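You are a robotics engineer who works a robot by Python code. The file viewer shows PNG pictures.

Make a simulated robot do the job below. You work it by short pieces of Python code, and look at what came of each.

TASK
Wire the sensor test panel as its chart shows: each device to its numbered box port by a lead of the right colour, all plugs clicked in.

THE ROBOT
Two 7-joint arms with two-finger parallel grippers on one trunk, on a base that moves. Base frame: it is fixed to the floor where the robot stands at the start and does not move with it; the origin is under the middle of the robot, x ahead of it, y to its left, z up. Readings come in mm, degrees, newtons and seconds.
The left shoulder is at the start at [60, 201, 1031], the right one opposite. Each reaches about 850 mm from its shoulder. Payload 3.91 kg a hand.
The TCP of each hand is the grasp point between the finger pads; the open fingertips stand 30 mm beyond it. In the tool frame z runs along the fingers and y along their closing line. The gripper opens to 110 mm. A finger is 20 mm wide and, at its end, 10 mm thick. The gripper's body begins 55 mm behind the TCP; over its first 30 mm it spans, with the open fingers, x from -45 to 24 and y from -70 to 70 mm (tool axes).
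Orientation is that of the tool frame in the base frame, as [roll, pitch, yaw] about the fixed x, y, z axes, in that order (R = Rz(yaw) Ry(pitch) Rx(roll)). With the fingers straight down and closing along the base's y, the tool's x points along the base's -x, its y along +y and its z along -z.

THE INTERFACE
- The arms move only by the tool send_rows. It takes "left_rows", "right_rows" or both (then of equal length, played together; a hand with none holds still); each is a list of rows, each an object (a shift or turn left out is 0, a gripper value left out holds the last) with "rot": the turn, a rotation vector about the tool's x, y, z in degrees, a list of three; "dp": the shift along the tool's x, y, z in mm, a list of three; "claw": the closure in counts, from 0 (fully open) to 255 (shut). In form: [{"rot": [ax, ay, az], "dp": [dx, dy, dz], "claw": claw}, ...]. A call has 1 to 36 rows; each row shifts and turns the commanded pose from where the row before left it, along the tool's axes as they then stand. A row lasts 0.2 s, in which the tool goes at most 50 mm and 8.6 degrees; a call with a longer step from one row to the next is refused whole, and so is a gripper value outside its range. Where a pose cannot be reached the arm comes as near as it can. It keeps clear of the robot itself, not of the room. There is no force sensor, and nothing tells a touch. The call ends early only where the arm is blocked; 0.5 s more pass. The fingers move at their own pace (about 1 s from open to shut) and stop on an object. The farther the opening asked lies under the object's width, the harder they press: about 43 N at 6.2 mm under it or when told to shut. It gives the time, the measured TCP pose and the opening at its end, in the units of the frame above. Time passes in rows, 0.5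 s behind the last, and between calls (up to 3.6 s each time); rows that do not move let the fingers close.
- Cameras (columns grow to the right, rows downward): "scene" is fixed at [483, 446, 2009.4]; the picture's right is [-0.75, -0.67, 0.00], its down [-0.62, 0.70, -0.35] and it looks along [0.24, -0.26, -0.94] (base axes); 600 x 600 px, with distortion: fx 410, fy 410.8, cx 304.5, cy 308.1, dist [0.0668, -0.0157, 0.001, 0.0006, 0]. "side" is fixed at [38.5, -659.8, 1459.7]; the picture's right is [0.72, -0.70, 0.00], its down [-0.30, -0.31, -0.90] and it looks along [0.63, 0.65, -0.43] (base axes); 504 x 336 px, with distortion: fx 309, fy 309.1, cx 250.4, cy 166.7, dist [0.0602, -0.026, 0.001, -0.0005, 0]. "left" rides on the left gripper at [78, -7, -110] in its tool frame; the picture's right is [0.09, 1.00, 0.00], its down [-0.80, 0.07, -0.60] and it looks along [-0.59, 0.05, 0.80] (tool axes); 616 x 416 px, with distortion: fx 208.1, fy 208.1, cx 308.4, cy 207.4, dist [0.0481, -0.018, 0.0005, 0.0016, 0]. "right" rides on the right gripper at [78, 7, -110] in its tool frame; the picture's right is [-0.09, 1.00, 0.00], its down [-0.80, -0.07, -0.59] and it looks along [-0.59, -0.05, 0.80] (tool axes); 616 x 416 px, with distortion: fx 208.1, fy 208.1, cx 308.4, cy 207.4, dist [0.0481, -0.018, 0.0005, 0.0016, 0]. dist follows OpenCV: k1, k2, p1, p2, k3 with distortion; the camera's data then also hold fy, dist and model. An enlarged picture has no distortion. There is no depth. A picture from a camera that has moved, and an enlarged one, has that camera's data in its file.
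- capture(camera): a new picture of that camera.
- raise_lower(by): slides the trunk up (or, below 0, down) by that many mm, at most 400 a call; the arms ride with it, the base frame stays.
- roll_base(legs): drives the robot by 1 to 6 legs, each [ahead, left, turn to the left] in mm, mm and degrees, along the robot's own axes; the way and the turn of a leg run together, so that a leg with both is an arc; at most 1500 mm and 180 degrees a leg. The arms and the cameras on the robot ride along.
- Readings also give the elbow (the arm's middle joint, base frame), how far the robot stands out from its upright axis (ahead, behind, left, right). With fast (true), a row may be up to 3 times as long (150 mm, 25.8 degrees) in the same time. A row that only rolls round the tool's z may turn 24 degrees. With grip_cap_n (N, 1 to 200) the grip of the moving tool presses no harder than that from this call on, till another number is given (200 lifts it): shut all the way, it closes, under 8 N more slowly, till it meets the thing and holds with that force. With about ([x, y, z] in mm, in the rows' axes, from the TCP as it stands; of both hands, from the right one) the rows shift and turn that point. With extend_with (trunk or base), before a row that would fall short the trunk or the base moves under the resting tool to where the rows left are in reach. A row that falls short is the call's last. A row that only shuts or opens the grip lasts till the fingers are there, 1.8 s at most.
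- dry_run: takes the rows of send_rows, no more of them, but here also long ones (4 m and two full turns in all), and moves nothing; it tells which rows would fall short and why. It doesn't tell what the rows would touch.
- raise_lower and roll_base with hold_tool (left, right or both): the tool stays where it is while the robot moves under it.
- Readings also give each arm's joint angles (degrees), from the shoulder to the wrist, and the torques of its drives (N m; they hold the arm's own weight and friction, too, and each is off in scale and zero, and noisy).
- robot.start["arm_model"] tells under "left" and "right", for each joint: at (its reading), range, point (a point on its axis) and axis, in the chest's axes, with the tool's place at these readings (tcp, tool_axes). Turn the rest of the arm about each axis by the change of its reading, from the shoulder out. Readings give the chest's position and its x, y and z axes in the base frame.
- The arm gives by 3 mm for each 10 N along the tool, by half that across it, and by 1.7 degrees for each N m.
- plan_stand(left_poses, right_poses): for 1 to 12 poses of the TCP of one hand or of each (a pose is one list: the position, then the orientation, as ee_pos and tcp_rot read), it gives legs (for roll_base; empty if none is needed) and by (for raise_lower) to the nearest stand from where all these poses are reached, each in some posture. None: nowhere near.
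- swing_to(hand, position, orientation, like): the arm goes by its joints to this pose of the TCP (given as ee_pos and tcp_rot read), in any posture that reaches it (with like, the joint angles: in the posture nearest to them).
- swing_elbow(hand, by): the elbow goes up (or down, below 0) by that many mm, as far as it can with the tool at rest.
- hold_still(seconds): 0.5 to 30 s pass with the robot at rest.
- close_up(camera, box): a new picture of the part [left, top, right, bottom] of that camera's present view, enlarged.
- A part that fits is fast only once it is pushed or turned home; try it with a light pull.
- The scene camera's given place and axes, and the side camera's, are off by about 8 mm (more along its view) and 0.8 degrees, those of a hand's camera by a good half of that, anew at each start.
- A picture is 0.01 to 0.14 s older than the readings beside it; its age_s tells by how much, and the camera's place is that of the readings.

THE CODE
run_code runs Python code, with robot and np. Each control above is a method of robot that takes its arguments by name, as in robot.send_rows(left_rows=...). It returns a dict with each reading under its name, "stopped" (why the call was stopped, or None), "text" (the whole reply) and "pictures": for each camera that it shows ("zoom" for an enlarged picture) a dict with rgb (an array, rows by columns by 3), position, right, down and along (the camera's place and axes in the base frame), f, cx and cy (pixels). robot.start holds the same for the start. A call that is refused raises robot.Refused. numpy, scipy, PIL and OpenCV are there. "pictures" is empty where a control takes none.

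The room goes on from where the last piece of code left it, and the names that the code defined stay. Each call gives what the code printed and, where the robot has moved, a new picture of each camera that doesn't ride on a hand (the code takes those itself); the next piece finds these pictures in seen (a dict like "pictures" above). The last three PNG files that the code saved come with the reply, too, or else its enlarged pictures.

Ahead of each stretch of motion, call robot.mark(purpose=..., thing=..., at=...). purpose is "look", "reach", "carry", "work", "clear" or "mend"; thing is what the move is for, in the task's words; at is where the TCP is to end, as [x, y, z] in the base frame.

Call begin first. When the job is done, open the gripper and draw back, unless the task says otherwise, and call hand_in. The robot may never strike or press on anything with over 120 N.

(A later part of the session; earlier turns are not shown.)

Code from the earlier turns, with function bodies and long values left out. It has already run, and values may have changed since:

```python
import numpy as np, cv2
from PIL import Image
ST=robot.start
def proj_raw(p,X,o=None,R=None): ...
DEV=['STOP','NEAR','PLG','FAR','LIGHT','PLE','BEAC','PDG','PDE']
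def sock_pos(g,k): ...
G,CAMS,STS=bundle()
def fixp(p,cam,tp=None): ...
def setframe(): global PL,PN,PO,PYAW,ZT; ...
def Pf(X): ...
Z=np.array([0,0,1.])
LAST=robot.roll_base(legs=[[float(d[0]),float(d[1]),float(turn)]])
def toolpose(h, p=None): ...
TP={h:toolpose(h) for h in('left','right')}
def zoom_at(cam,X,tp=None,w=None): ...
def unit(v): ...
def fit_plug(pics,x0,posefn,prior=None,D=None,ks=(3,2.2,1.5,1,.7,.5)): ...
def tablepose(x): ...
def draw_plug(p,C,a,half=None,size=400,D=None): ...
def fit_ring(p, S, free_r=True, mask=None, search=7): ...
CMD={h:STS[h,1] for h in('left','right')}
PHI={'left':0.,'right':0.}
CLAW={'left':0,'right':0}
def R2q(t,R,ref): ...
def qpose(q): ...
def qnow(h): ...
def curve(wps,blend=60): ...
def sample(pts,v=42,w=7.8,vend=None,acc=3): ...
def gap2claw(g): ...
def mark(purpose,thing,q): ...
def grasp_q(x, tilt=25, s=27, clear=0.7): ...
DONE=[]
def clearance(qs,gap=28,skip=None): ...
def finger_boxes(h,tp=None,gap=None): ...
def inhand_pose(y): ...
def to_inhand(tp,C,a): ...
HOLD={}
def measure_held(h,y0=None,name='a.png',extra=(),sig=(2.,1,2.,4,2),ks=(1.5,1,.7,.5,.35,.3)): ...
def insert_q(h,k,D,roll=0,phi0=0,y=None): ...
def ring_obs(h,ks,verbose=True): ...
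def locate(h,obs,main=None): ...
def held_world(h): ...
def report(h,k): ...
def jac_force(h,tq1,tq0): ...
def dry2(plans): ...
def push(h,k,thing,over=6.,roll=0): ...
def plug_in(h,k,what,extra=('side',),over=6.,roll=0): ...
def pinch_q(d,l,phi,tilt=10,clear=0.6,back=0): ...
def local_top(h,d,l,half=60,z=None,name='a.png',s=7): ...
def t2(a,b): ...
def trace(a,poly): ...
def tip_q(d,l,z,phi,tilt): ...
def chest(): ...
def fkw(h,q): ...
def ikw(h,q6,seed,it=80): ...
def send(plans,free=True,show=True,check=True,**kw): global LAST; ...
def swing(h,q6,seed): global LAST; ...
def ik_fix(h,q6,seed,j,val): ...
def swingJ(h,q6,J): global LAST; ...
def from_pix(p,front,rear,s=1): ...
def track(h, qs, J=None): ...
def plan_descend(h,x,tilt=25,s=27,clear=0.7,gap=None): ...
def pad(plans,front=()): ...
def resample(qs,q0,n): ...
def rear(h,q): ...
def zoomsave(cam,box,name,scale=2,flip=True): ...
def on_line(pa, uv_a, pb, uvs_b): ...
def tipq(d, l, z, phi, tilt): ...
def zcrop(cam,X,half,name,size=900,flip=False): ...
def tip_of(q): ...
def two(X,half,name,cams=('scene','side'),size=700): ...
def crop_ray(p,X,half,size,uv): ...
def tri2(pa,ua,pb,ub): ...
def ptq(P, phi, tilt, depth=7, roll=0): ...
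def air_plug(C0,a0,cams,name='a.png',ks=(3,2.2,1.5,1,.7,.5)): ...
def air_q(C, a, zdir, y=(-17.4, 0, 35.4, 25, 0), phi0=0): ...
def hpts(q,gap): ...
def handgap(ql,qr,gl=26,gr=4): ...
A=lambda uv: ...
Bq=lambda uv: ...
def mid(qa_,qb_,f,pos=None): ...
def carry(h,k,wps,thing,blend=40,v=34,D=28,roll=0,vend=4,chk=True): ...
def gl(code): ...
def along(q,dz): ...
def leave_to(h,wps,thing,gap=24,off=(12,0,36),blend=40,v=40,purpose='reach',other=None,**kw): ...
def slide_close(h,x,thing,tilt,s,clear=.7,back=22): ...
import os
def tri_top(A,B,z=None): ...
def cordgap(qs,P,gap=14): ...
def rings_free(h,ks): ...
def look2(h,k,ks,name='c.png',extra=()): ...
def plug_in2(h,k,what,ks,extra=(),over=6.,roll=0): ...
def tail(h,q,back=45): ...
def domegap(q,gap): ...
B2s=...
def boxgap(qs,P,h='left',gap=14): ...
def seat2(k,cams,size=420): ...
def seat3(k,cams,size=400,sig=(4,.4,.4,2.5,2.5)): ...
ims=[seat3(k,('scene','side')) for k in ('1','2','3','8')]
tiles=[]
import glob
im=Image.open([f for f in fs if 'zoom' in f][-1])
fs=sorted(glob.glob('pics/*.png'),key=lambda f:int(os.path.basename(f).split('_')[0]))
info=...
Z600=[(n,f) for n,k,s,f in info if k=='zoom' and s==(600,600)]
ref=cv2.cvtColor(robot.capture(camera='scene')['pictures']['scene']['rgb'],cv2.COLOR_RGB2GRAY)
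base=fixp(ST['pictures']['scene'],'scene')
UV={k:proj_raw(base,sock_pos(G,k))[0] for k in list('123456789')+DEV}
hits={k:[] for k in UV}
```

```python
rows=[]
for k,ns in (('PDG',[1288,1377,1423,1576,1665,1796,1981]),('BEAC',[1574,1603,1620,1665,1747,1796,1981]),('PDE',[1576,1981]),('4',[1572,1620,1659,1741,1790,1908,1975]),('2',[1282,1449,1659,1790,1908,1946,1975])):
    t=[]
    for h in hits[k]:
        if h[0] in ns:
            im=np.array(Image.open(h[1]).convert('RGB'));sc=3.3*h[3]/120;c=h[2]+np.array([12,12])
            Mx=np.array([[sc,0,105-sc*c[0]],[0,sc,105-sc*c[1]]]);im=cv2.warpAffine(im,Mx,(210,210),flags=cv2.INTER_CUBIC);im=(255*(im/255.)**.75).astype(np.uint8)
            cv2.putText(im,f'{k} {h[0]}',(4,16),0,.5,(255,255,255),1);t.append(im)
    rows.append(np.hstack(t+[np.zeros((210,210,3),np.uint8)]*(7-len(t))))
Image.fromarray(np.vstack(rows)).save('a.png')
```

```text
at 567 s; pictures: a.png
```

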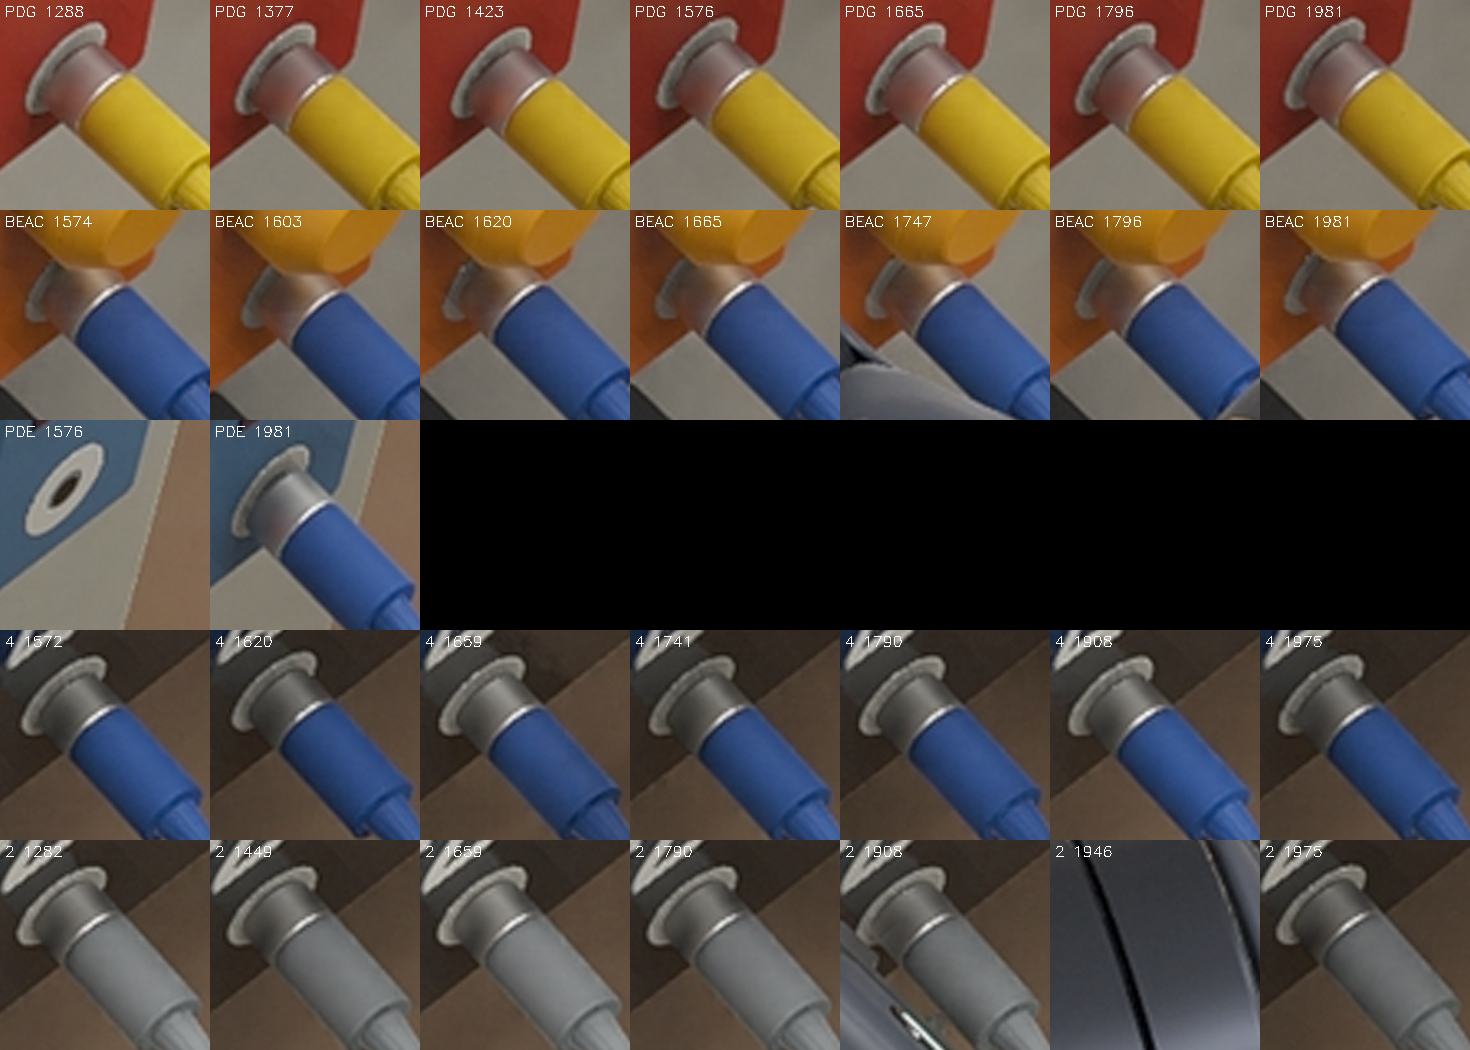

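```python
for k in ('4','BEAC','PDG','PDE'): DONE.remove(k)
def yfor(tl,s=27):
    x=np.array([300,0,ZT+.2,0,0.]);y=to_inhand(qpose(grasp_q(x,tl,s)),*tablepose(x));y[1]=0;y[4]=0;return y+[.6,0,-.6,0,0]
h='right';CMD[h]=TP[h];q0=qnow(h);HOLD[h]=yfor(27);qg=insert_q(h,'PDE',1.7);print(HOLD[h],qg)
wp=[q0,[130,-435,1075,0,24,0],qg+[16,0,42,0,0,0],qg]
qs=list(sample(curve(wp,blend=[50,22]),v=36,vend=5));print(len(qs),clearance(qs,26),boxgap(qs,B2s,'right',26),np.round(track(h,qs)[:,1]))
assert min(boxgap(qs,B2s,'right',26))>8
mark('mend','blue plug in PAD EYE',qg)
send({h:(qs,[gap2claw(26)]+[None]*(len(qs)-1))},free=True);CLAW[h]=gap2claw(26)
def see_seated(h,k,y0,name='a.png',extra=(),gap=26):
    # the plug as it sits in its socket, in the axes of the open hand
    t,R=TP[h]
    def f(y): c,a=inhand_pose(y);return t+R@c,R@a
    C,a=f(y0);ps=[zoom_at(c,C-a*14,TP.get(c)) for c in (h,)+tuple(extra)]
    for p in ps: p['boxes']=finger_boxes(h,gap=gap)
    y,q=fit_plug(ps,y0,f,prior=lambda y:(y-y0)/np.array([1.5,2,1.5,3,3]),ks=(2.5,1.5,1,.7,.5,.35,.3));print('seen',np.round(y,2),'change',np.round(y-y0,2),q)
    Image.fromarray(np.hstack([draw_plug(p,*f(y),size=560,half=26*p['f']/((C-p['position'])@p['along'])) for p in ps])).save(name);return y
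y=see_seated(h,'PDE',HOLD[h]+[0,0,0,-3,0],extra=('side',))
```

```text
[-16.61   0.    35.57  27.     0.  ] [  32.68 -419.96 1023.15   -0.     27.     -0.  ]
11 {'fing-panel': (10.2, 10), 'fing-table': (174.9, 0), 'dome': (135.2, 10), 'plugs': (222.6, 10), 'body-panel': (20.3, 10), 'body-table': (254.3, 0)} [157, 138, 112, 92, 78, 68, 59, 57, 51, 48, 47] [20. 21. 21. 23. 25. 28. 33. 37. 39. 41. 41.]
right t 569.9 rows 11 q [  32.7 -420.  1023.2   -0.    27.    -0. ] err [-0.4  0.6 -0.9  0.  -0.2 -0. ] gap 25.7 J [  2  41 -33  56  17  55 -32]
seen [-18.06   0.26  36.38  23.6   -2.34] change [-1.45  0.26  0.82 -0.4  -2.34] {'n': 125, 'med': 0.5399597271145481, 'good': 93}
at 570 s; pictures: scene, side, a.png
```

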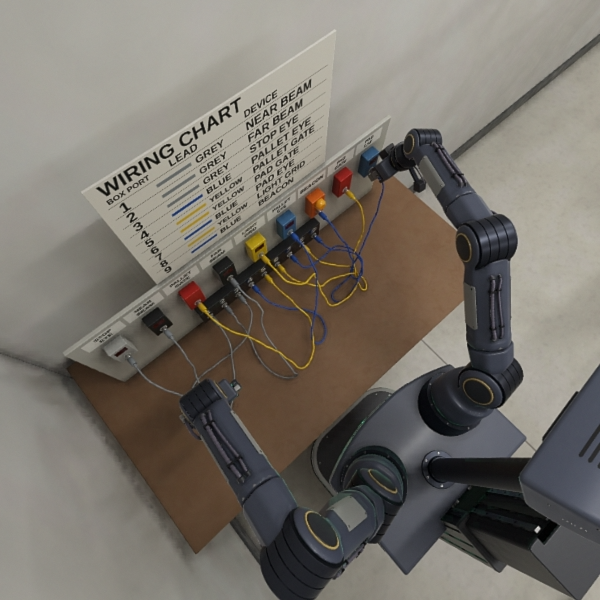

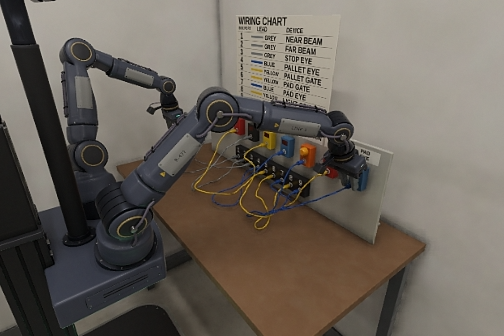

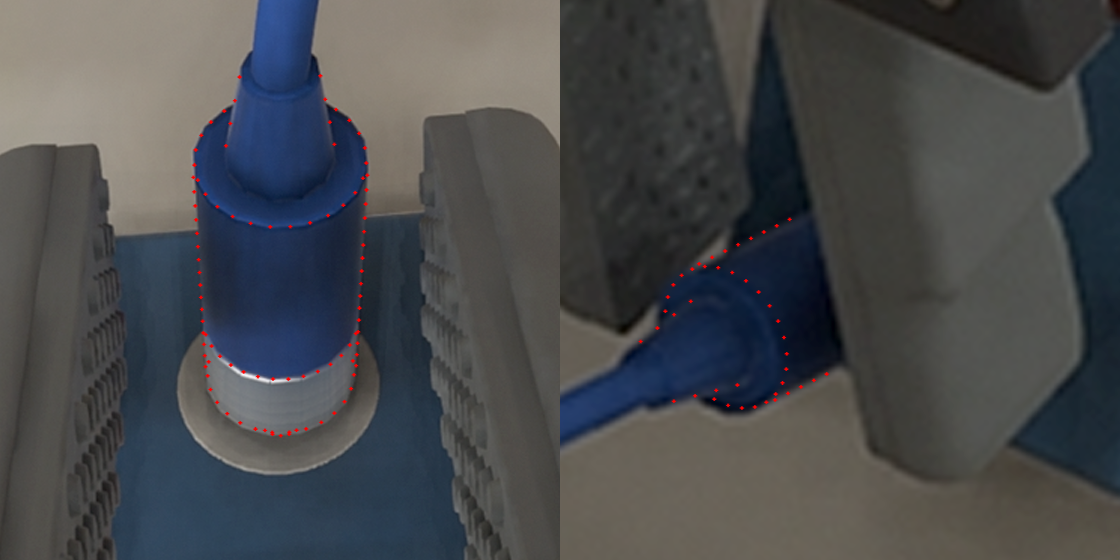

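```python
def close_on(h,k,y,what,dz=0.,dx=0.):
    CMD[h]=TP[h];t,R=TP[h];dy=y[1]-.5*20*np.sin(np.radians(y[4]));sh=np.array([dx,dy,dz]);q=qnow(h);q[:3]=Pf(t+R@sh)
    mark('mend',what,q);send({h:([q,q],[None,255])},free=False)
    y2=y.copy();y2[:3]-=sh;y2[1]=0;y2[4]=0;HOLD[h]=y2
close_on(h,'PDE',y,'blue plug in PAD EYE',dz=1.6)
f=look2(h,'PDE',[],name='a.png',extra=('side',))
q0=qnow(h);tq0=LAST[h+'_joint torques'];qs=[q0+[3.5,0,0,0,0,0]];mark('mend','light pull: blue plug in PAD EYE',qs[-1]);send({h:(qs,None)},free=False);print('force change',jac_force(h,LAST[h+'_joint torques'],tq0))
f=look2(h,'PDE',[],name='b.png',extra=('side',))
```

```text
right t 570.8 rows 2 q [  31.7 -419.  1021.2    0.    26.9   -0. ] err [ 1.7 -0.8 -1.5 -0.1 -0.2  0.1] gap 12.4 J [  2  41 -33  56  17  55 -32]
rings []
held [-19.29  -0.04  34.35  23.    -0.02] change [-1.23 -0.04 -0.43 -0.59 -0.02] {'n': 83, 'med': 0.5769661706303981, 'good': 59}
face (d,l,z) [ 0.18  0.37 -0.82] tip [-9.    0.37 -0.22] yaw -0.1 pitch 3.7
right t 571.3 rows 1 q [  35.2 -419.  1021.2    0.    26.9   -0. ] err [-2.  -0.9 -1.5 -0.2 -0.  -0.1] gap 12.4 J [  2  41 -33  57  17  54 -32]
force change [-6.2  1.1  2. ]
rings []
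held [-19.29   0.04  34.34  23.03   0.07] change [-0.    0.09 -0.02  0.03  0.08] {'n': 84, 'med': 0.6042953296092066, 'good': 61}
face (d,l,z) [ 1.05  0.31 -0.74] tip [-8.13  0.3  -0.13] yaw -0.1 pitch 3.8
at 571 s; pictures: scene, side, a.png, b.png
```

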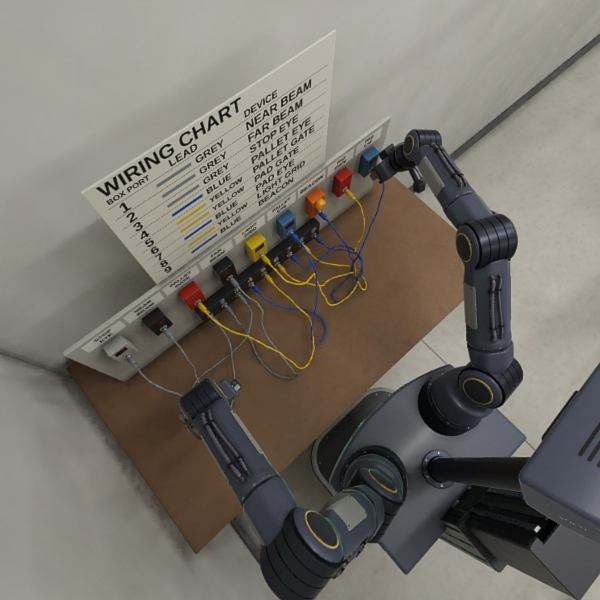

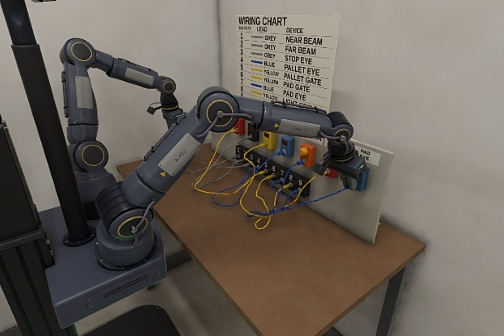

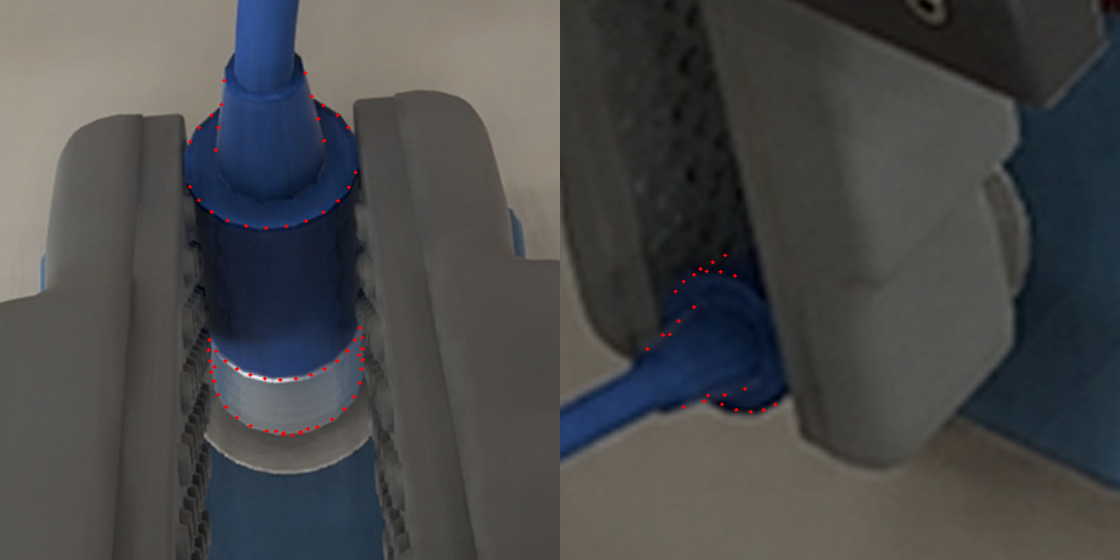

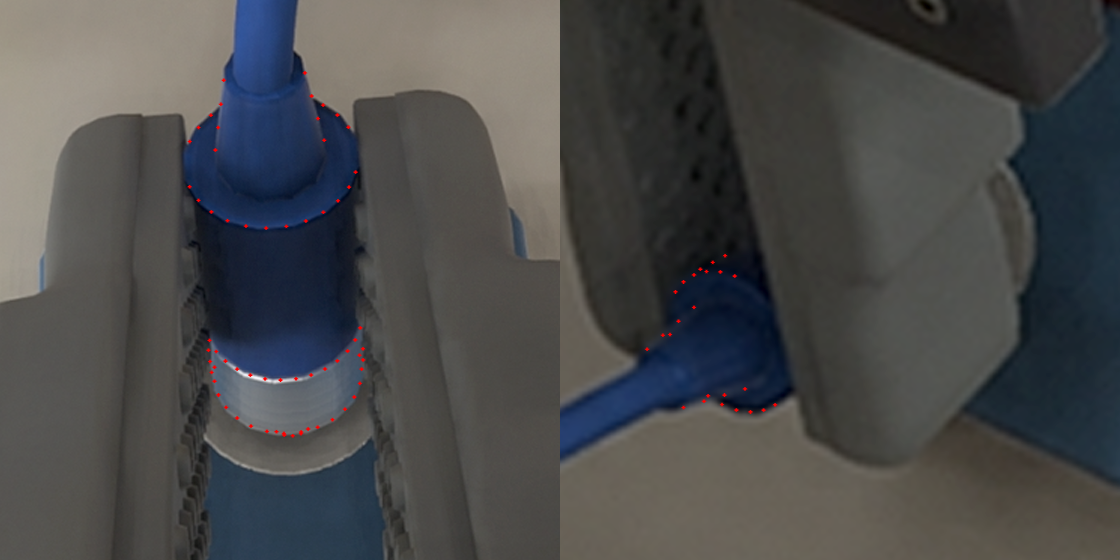

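```python
q0=qnow(h);tq1=LAST[h+'_joint torques'];qs=[q0+[2.5,0,0,0,0,0]];mark('mend','light pull: blue plug in PAD EYE',qs[-1]);send({h:(qs,None)},free=False);print('force change',jac_force(h,LAST[h+'_joint torques'],tq0))
f=look2(h,'PDE',[],name='b.png',extra=('side',))
```

```text
right t 571.8 rows 1 q [  37.7 -419.  1021.2    0.    26.9   -0. ] err [-3.  -1.1 -1.3 -0.1  0.2 -0.2] gap 12.4 J [  1  40 -33  58  17  54 -33]
force change [-9.9  0.4  3.7]
rings []
held [-19.43   0.08  34.52  22.97   0.14] change [-0.14  0.04  0.18 -0.07  0.07] {'n': 86, 'med': 0.5928140161941586, 'good': 60}
face (d,l,z) [ 2.6   0.23 -0.59] tip [-6.57  0.24  0.06] yaw 0.1 pitch 4.1
at 572 s; pictures: scene, side, b.png
```

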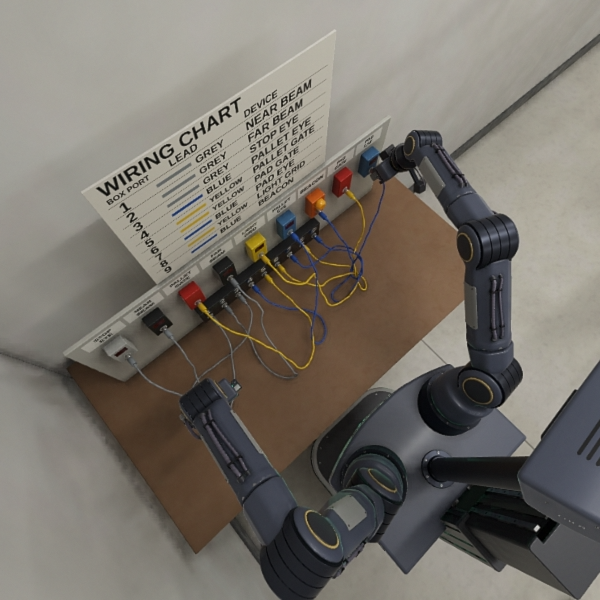

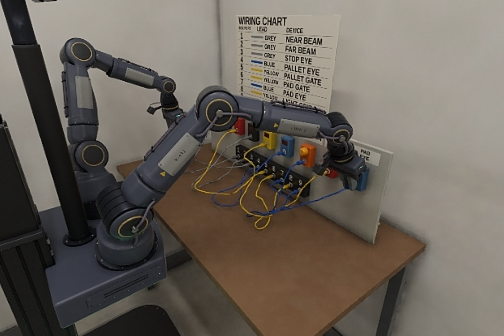

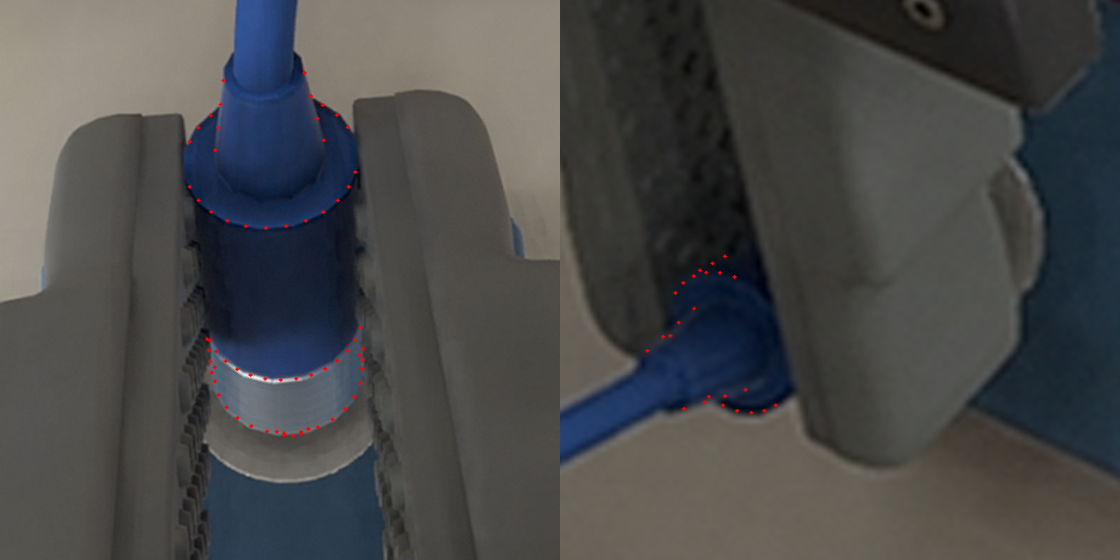

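```python
q0=qnow(h);qi=insert_q(h,'PDE',24);qs=[q0+[4,0,0,0,0,0],q0+[10,0,0,0,0,0],.35*(q0+[14,0,0,0,0,0])+.65*qi,qi]
mark('mend','blue plug out of PAD EYE to seat it again',qi);send({h:(qs,None)},free=True)
o=ring_obs(h,['PDE'],verbose=False);print([(x[0],round(x[3],2),x[4]) for x in o])
locate(h,o,'PDE');y,im=measure_held(h,name='a.png',extra=('side',));f=report(h,'PDE')
```

```text
right t 572.8 rows 4 q [  55.4 -420.  1023.2   -0.1   23.     0. ] err [ 0.  -0.1 -0.2 -0.   0.1  0.3] gap 12.4 J [  1  39 -34  59  15  58 -32]
[('PDE', np.float64(9.41), 35)]
locate: shift (d,l,z) [ 0.79 -0.26  0.34] rot [-0.   -0.   -0.01] rms 0.5
held [-19.5    0.04  34.18  22.5    0.09] change [-0.07 -0.04 -0.33 -0.46 -0.05] {'n': 85, 'med': 0.4758873381908531, 'good': 63}
face (d,l,z) [24.84 -0.3   0.58] tip [15.64 -0.31  0.66] yaw -0.0 pitch 0.5
at 573 s; pictures: scene, side, a.png
```

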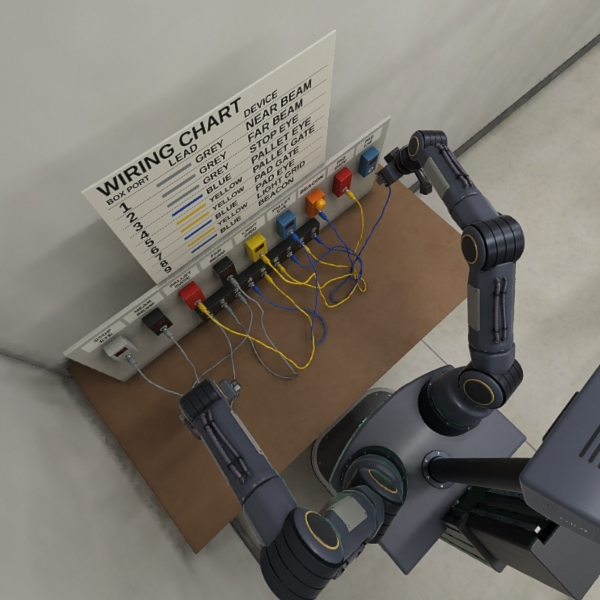

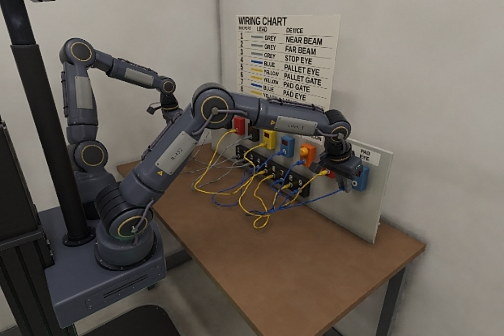

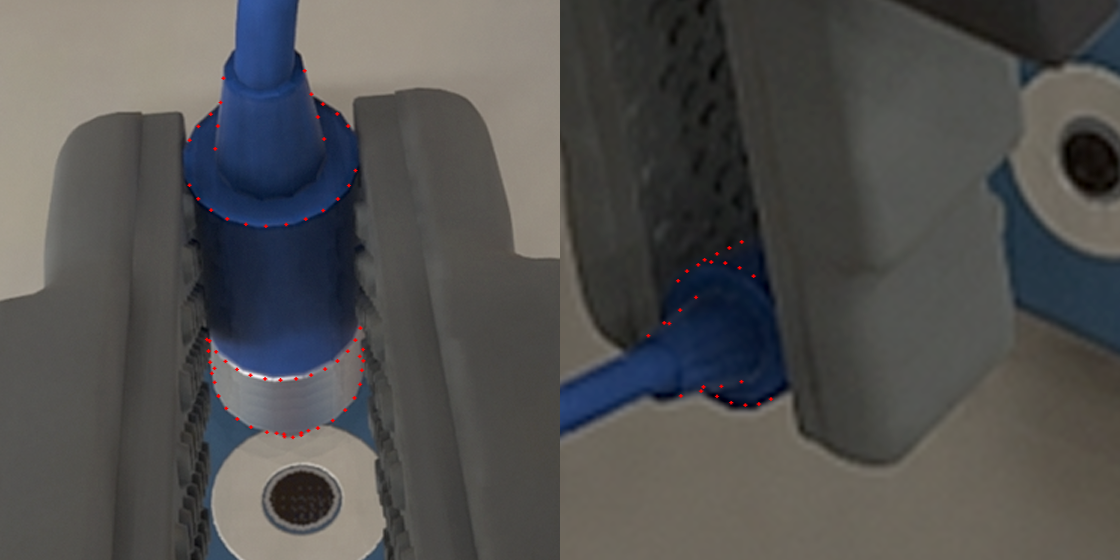

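```python
def push2(h,k,thing,over=8.,roll=0):
    CMD[h]=TP[h];q0=qnow(h);D0=(sock_pos(G,k)-held_world(h)[0])@PN
    Ds=[d for d in(20,14,9.5,5.5,1.5) if d<D0-3]+[-over*.45,-over]
    qs=[insert_q(h,k,d,roll,q0[3]) for d in Ds]
    mark('mend',thing,qs[-1]);tq0=LAST[h+'_joint torques']
    ok=send({h:(qs,None)},free=False);print('force by torques (n,l,z)',jac_force(h,LAST[h+'_joint torques'],tq0));return tq0
def pull2(h,thing,by,tq0):
    q0=qnow(h);qs=[q0+[by*f,0,0,0,0,0] for f in(.6,1)];mark('mend',thing,qs[-1])
    send({h:(qs,None)},free=False);print('force by torques (n,l,z)',jac_force(h,LAST[h+'_joint torques'],tq0))
tq=push2(h,'PDE','blue plug into PAD EYE',8)
f=look2(h,'PDE',[],name='a.png',extra=('side',))
pull2(h,'light pull: blue plug in PAD EYE',12,tq)
f=look2(h,'PDE',[],name='b.png',extra=('side',))
```

```text
right t 574.5 rows 7 q [  23.1 -420.  1023.1   -0.1   22.5    0. ] err [ 6.8  0.3  0.5  0.1 -0.6  0.1] gap 12.4 J [  3  45 -33  48  16  64 -30]
force by torques (n,l,z) [12.9  0.4  0. ]
rings []
held [-19.17  -0.    34.51  23.43   0.03] change [ 0.33 -0.05  0.33  0.93 -0.06] {'n': 82, 'med': 0.6803251377533883, 'good': 58}
face (d,l,z) [-2.88  0.23 -0.35] tip [-12.08   0.24  -0.57] yaw 0.1 pitch -1.4
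right t 575.4 rows 2 q [  35.1 -420.  1023.1   -0.1   22.5    0. ] err [-5.5  0.6  0.   0.1  0.6 -0.1] gap 12.4 J [  2  43 -33  52  16  61 -30]
force by torques (n,l,z) [-11.1   0.7   3.1]
rings []
held [-19.75   0.02  35.22  23.01   0.09] change [-0.58  0.02  0.71 -0.42  0.06] {'n': 89, 'med': 0.6814864656296612, 'good': 59}
face (d,l,z) [-0.66  0.36 -0.61] tip [-9.86  0.37 -0.62] yaw 0.0 pitch -0.1
at 575 s; pictures: scene, side, a.png, b.png
```

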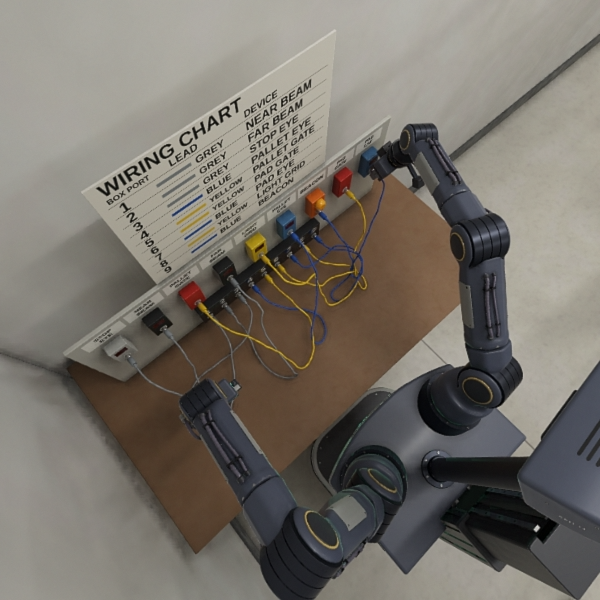

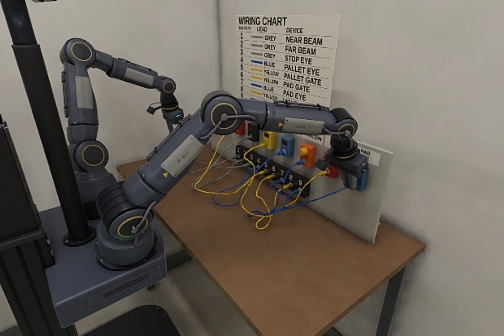

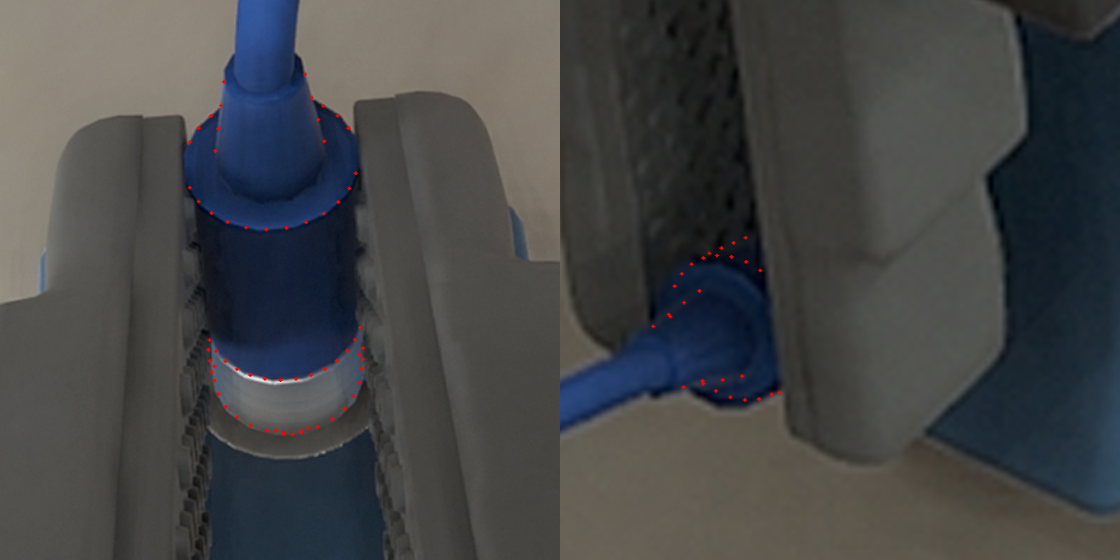

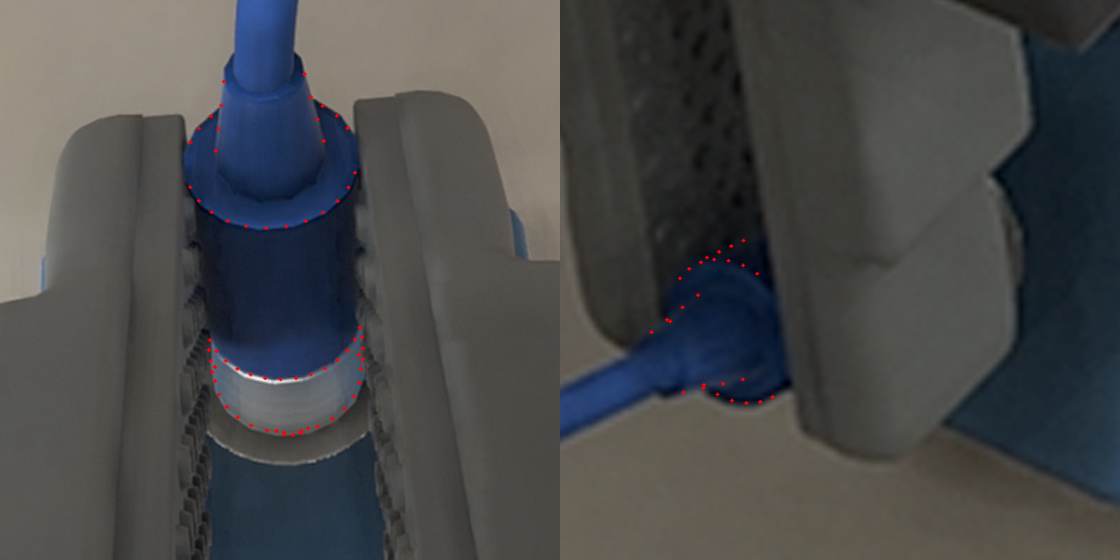

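```python
def let_go(h,thing,by,gap=26):
    q0=qnow(h);q1=q0-[by,0,0,0,0,0];mark('clear',thing,q1)
    send({h:([q0-[by*.6,0,0,0,0,0],q1,q1,q1],[None,None,None,gap2claw(gap)])},free=False);CLAW[h]=gap2claw(gap)
    assert LAST[h+'_finger_gap']>gap-2,LAST[h+'_finger_gap']
let_go(h,'blue plug in PAD EYE',6.5)
y=see_seated(h,'PDE',HOLD[h],name='a.png')
```

```text
right t 576.8 rows 4 q [  28.6 -420.  1023.1   -0.1   22.5    0. ] err [-0.7 -0.4  0.8  0.1 -0.2 -0.1] gap 26.6 J [  3  44 -33  49  16  63 -30]
seen [-23.89   0.85  38.07  24.58  -2.2 ] change [-4.14  0.83  2.85  1.57 -2.29] {'n': 41, 'med': 0.4325919430573982, 'good': 28}
at 577 s; pictures: scene, side, a.png
```

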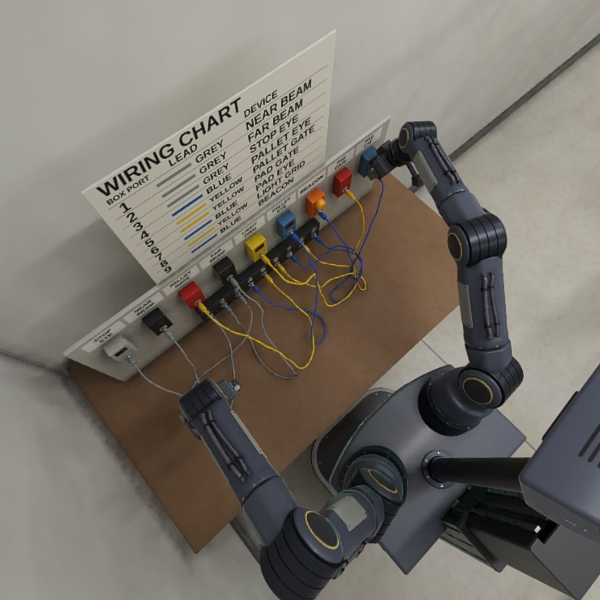

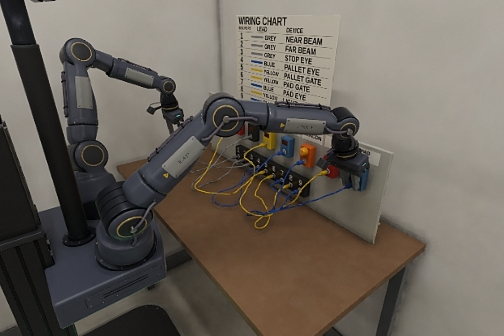

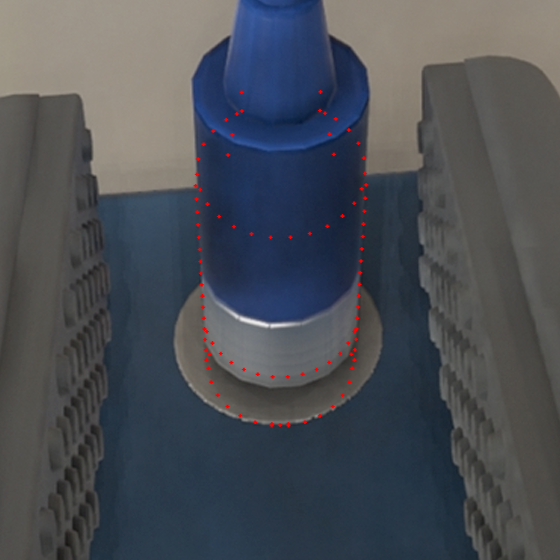

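```python
def ring_plug(h,k,cams,name='a.png',gap=26,init=(1,0,0,0,0)):
    # hand pose from the visible rim of the ring, then the plug against the socket
    S=sock_pos(G,k);ps=[zoom_at(c,S-PN*14,TP.get(c)) for c in cams]
    fb=finger_boxes(h,gap=gap)
    for p in ps: p['boxes']=fb
    def f(y): a=unit(PN+PL*np.radians(y[3])+Z*np.radians(y[4]));return S-PN*y[0]+PL*y[1]+Z*y[2],a
    y,q=fit_plug(ps,np.array(init,float),f,prior=lambda y:y/np.array([4,2,2,8,8]),ks=(2.5,1.5,1,.7,.5,.35));print(k,cams,np.round(y,2),q)
    ims=[];th=np.linspace(0,2*np.pi,60)
    for p in ps:
        c0=proj_raw(p,S-PN*12)[0];hw=24*p['f']/((S-p['position'])@p['along']);sc=350/hw
        Mx=np.array([[sc,0,350-sc*c0[0]],[0,sc,350-sc*c0[1]]]);im=cv2.warpAffine(p['rgb'],Mx,(700,700),flags=cv2.INTER_CUBIC);im=(255*(im/255.)**.8).astype(np.uint8)
        C,a=f(y);e1=unit(np.cross(Z,a));e2=np.cross(a,e1)
        for P,col in ((S+9.5*(np.cos(th)[:,None]*PL+np.sin(th)[:,None]*Z),(0,255,0)),)+tuple((C-a*s+7*(np.cos(th)[:,None]*e1+np.sin(th)[:,None]*e2),(255,0,0)) for s in (0,30)):
            for u in proj_raw(p,P): cv2.circle(im,tuple(int(round(v)) for v in Mx@[u[0],u[1],1]),1,col,-1)
        ims.append(im)
    Image.fromarray(np.hstack(ims)).save(name);return y
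yy=ring_plug(h,'PDE',('right','side'),init=(1.7,.3,-.5,-2.3,3.4))
yy=ring_plug(h,'PDE',('right',),name='b.png',init=(1.7,.3,-.5,-2.3,3.4))
```

```text
PDE ('right', 'side') [-1.06  0.77 -0.84 -2.44  3.12] {'n': 129, 'med': 0.5550930353352914, 'good': 89}
PDE ('right',) [-0.44  0.78 -0.58 -2.39  2.6 ] {'n': 88, 'med': 0.6072019192833134, 'good': 61}
at 577 s; pictures: a.png, b.png
```

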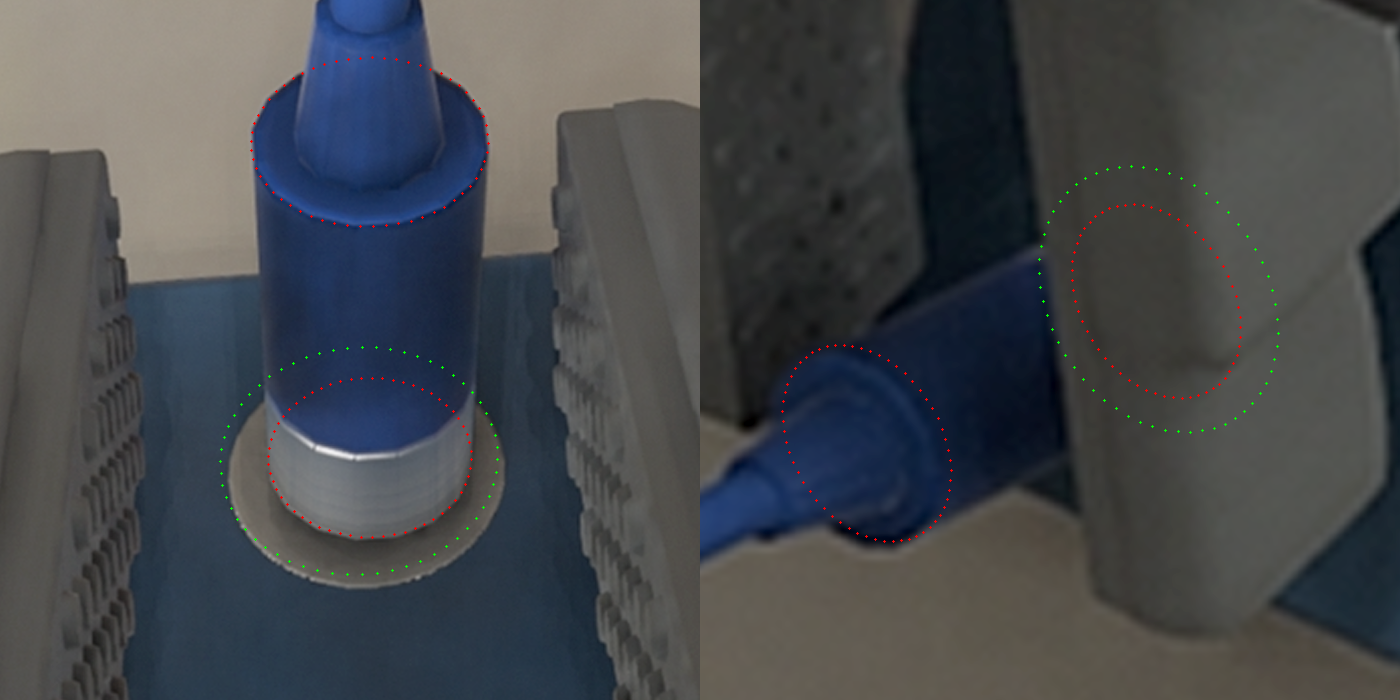

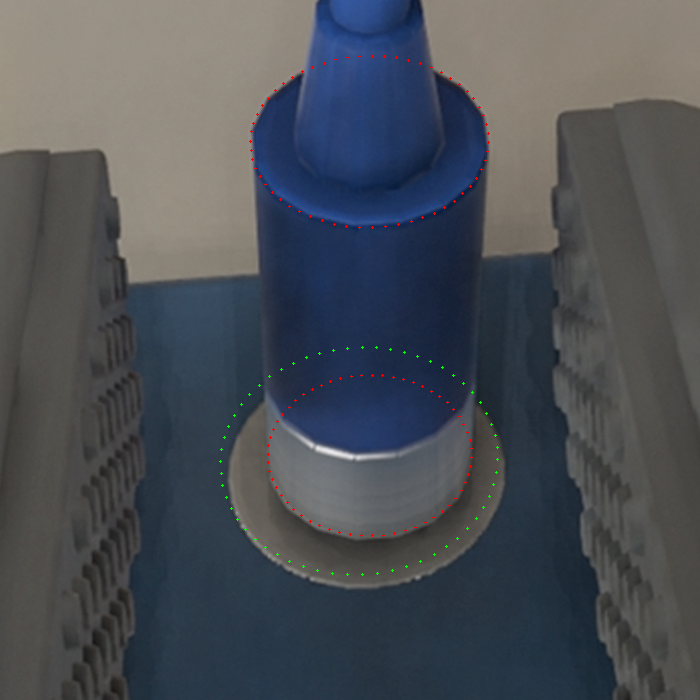

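```python
def rim_obs(h,k,gap=26):
    S=sock_pos(G,k);p=zoom_at(h,S,TP[h]);p['boxes']=finger_boxes(h,gap=gap);o=p['position']
    def mask(X):
        v=X-o;ok=np.ones(len(X),bool)
        for s in np.linspace(0,32,17):
            C=S-PN*s;tt=((C-o)@PN)/(v@PN);ok&=np.linalg.norm(o+v*tt[:,None]-C,axis=1)>8.3
        return ok
    f=fit_ring(p,S,mask=mask,search=2.8);print('rim',k,np.round(Pf(f[0])-Pf(S),2)[1:],round(f[1],2),f[2]);return [(k,p,f[0],f[1],f[2])]
for i in range(2): locate(h,rim_obs(h,'PDE'),'PDE')
yy=ring_plug(h,'PDE',('right','side'),init=(1.,.3,-.5,-2.3,3.))
def y_from(h,k,yy):
    S=sock_pos(G,k);a=unit(PN+PL*np.radians(yy[3])+Z*np.radians(yy[4]));return to_inhand(TP[h],S-PN*yy[0]+PL*yy[1]+Z*yy[2],a)
print(np.round(y_from(h,'PDE',yy),2))
```

```text
rim PDE [0.47 1.29] 9.42 31
locate: shift (d,l,z) [ 0.89 -0.46 -0.65] rot [-0.    0.02 -0.  ] rms 0.18
rim PDE [0.01 0.02] 9.48 31
locate: shift (d,l,z) [ 0.12 -0.01  0.07] rot [-0.  0. -0.] rms 0.08
PDE ('right', 'side') [ 1.05  0.34 -0.68 -2.38  2.68] {'n': 131, 'med': 0.3839030308069286, 'good': 92}
[-16.54   1.12  33.57  19.65  -2.34]
at 577 s; pictures: a.png
```

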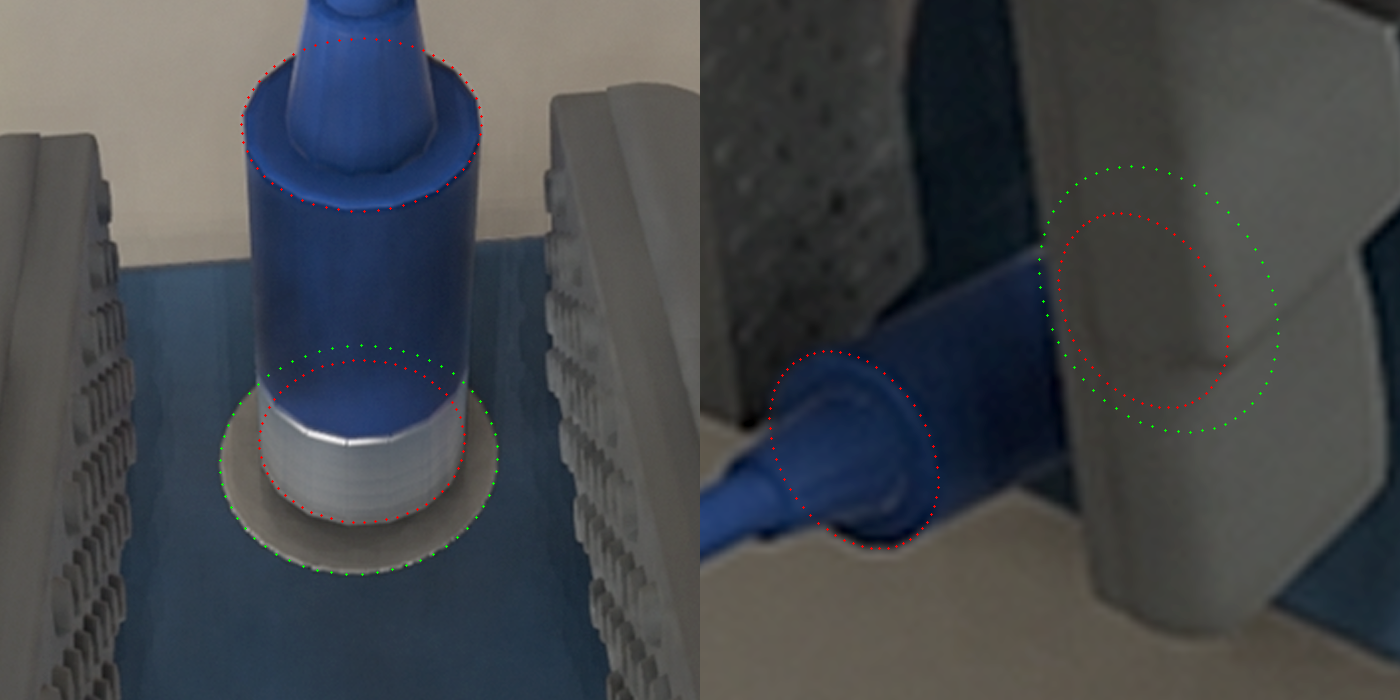

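```python
y=y_from(h,'PDE',yy)
close_on(h,'PDE',y,'blue plug in PAD EYE',dz=0.,dx=1.0)
tq0=LAST[h+'_joint torques']
locate(h,rim_obs(h,'PDE',14),'PDE');y,im=measure_held(h,name='a.png',extra=('side',));f=report(h,'PDE')
CMD[h]=TP[h];qs=[insert_q(h,'PDE',1.2),insert_q(h,'PDE',3.),insert_q(h,'PDE',5.)];mark('mend','light pull: blue plug in PAD EYE',qs[-1]);send({h:(qs,None)},free=False);print('force',jac_force(h,LAST[h+'_joint torques'],tq0))
locate(h,rim_obs(h,'PDE',14),'PDE');y,im=measure_held(h,name='b.png',extra=('side',));f=report(h,'PDE')
```

```text
right t 577.7 rows 2 q [  30.1 -419.2 1022.7   -0.    22.3   -0.1] err [-0.6 -0.8 -0.8 -0.1 -0.1 -0.2] gap 12.8 J [  3  44 -33  49  15  62 -30]
rim PDE [-0.01  0.7 ] 9.34 15
locate: shift (d,l,z) [1.34 0.02 0.23] rot [0.   0.01 0.  ] rms 0.72
held [-18.39  -0.03  33.65  19.55  -0.06] change [-0.85 -0.03  0.08 -0.1  -0.06] {'n': 91, 'med': 0.48102721342365423, 'good': 66}
face (d,l,z) [ 1.16  0.09 -0.77] tip [-8.03  0.06 -0.34] yaw -0.2 pitch 2.7
right t 578.6 rows 3 q [  33.6 -420.  1024.6    0.1   19.6    0. ] err [-5.1 -0.2 -1.5 -0.2  0.5 -0.1] gap 12.7 J [  3  46 -34  46  15  66 -28]
force [-8.8  1.4  2.7]
rim PDE [-0.33 -0.63] 9.61 13
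locate: shift (d,l,z) [-0.92  0.32 -0.07] rot [ 0.   -0.01  0.  ] rms 0.44
held [-18.16  -0.06  33.36  19.61  -0.04] change [ 0.22 -0.03 -0.28  0.06  0.01] {'n': 94, 'med': 0.36106262075873224, 'good': 67}
face (d,l,z) [ 0.65  0.04 -0.79] tip [-8.55  0.02 -0.75] yaw -0.1 pitch 0.3
at 579 s; pictures: scene, side, a.png, b.png
```

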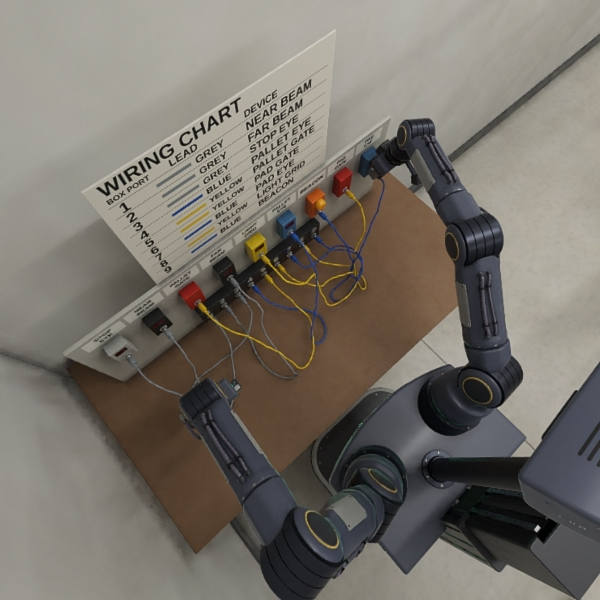

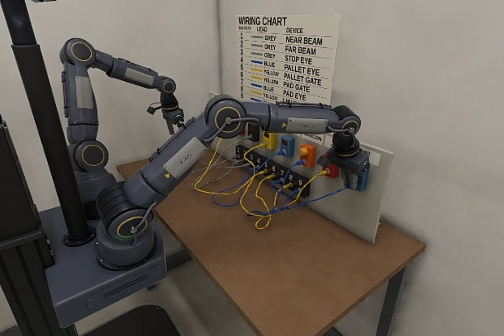

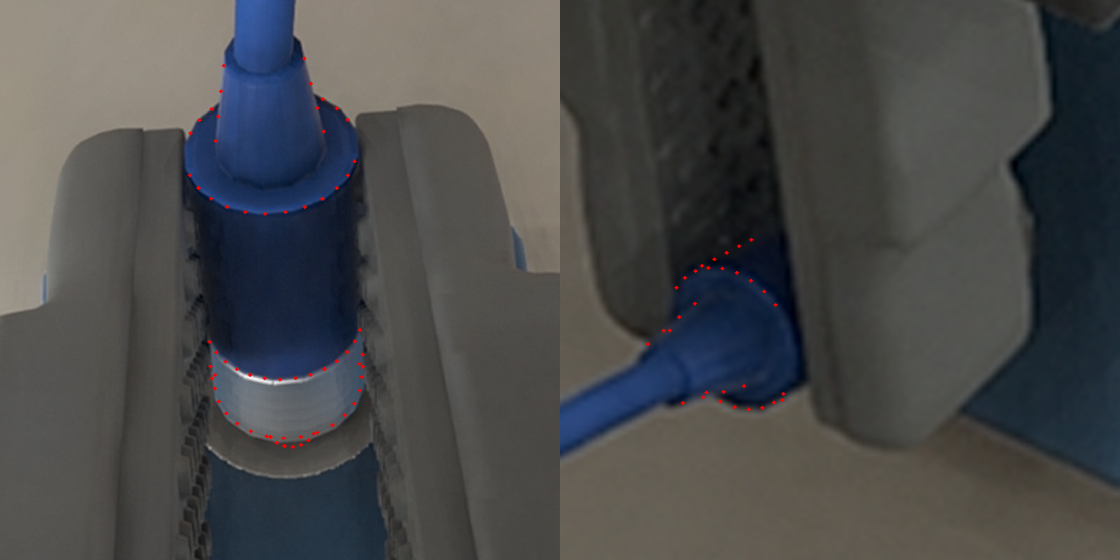

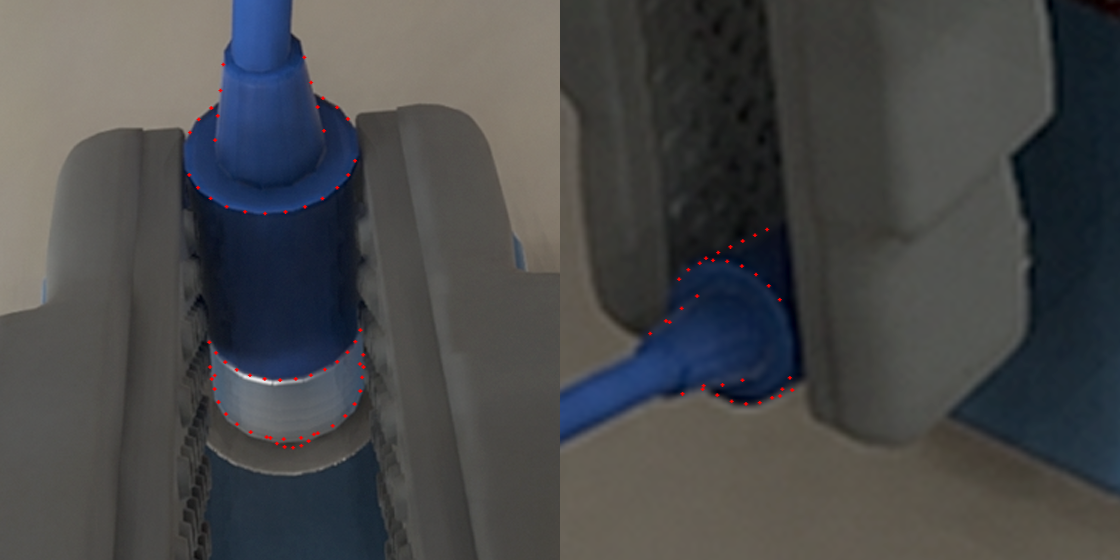

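```python
def depth_now(h,k):
    import io,contextlib
    with contextlib.redirect_stdout(io.StringIO()):
        o=rim_obs(h,k,14);locate(h,o,k);y,im=measure_held(h,name=None,extra=('side',));f=report(h,k)
    return f,im
ims=[]
for i in range(8):
    q=qnow(h)+[1.5,0,0,0,0,0];mark('mend','pull test: blue plug in PAD EYE',q);send({h:([q],None)},free=False,show=False)
    e=R2q(*toolpose(h),PHI[h])-qnow(h);F=jac_force(h,LAST[h+'_joint torques'],tq0);f,im=depth_now(h,'PDE');ims.append(im[280:560,140:420])
    print(i,'cmd',round(q[0],1),'meas',round(q[0]+e[0],1),'err',np.round(e,1),'F',F,'face',np.round(f,2))
    if e[0]>-2 or f[0]>4: break
Image.fromarray(np.hstack(ims)).save('a.png')
```

```text
0 cmd 35.1 meas 30.4 err [-4.7 -0.1 -0.6 -0.2  0.6  0.1] F [-8.2 -1.2  2.4] face [ 2.25  0.02 -0.74]
1 cmd 36.6 meas 36.0 err [-0.6 -0.6 -0.9 -0.1 -0.1  0.2] F [-0.3 -2.5  2.2] face [ 8.53  0.07 -0.06]
at 580 s; pictures: scene, side, a.png
```

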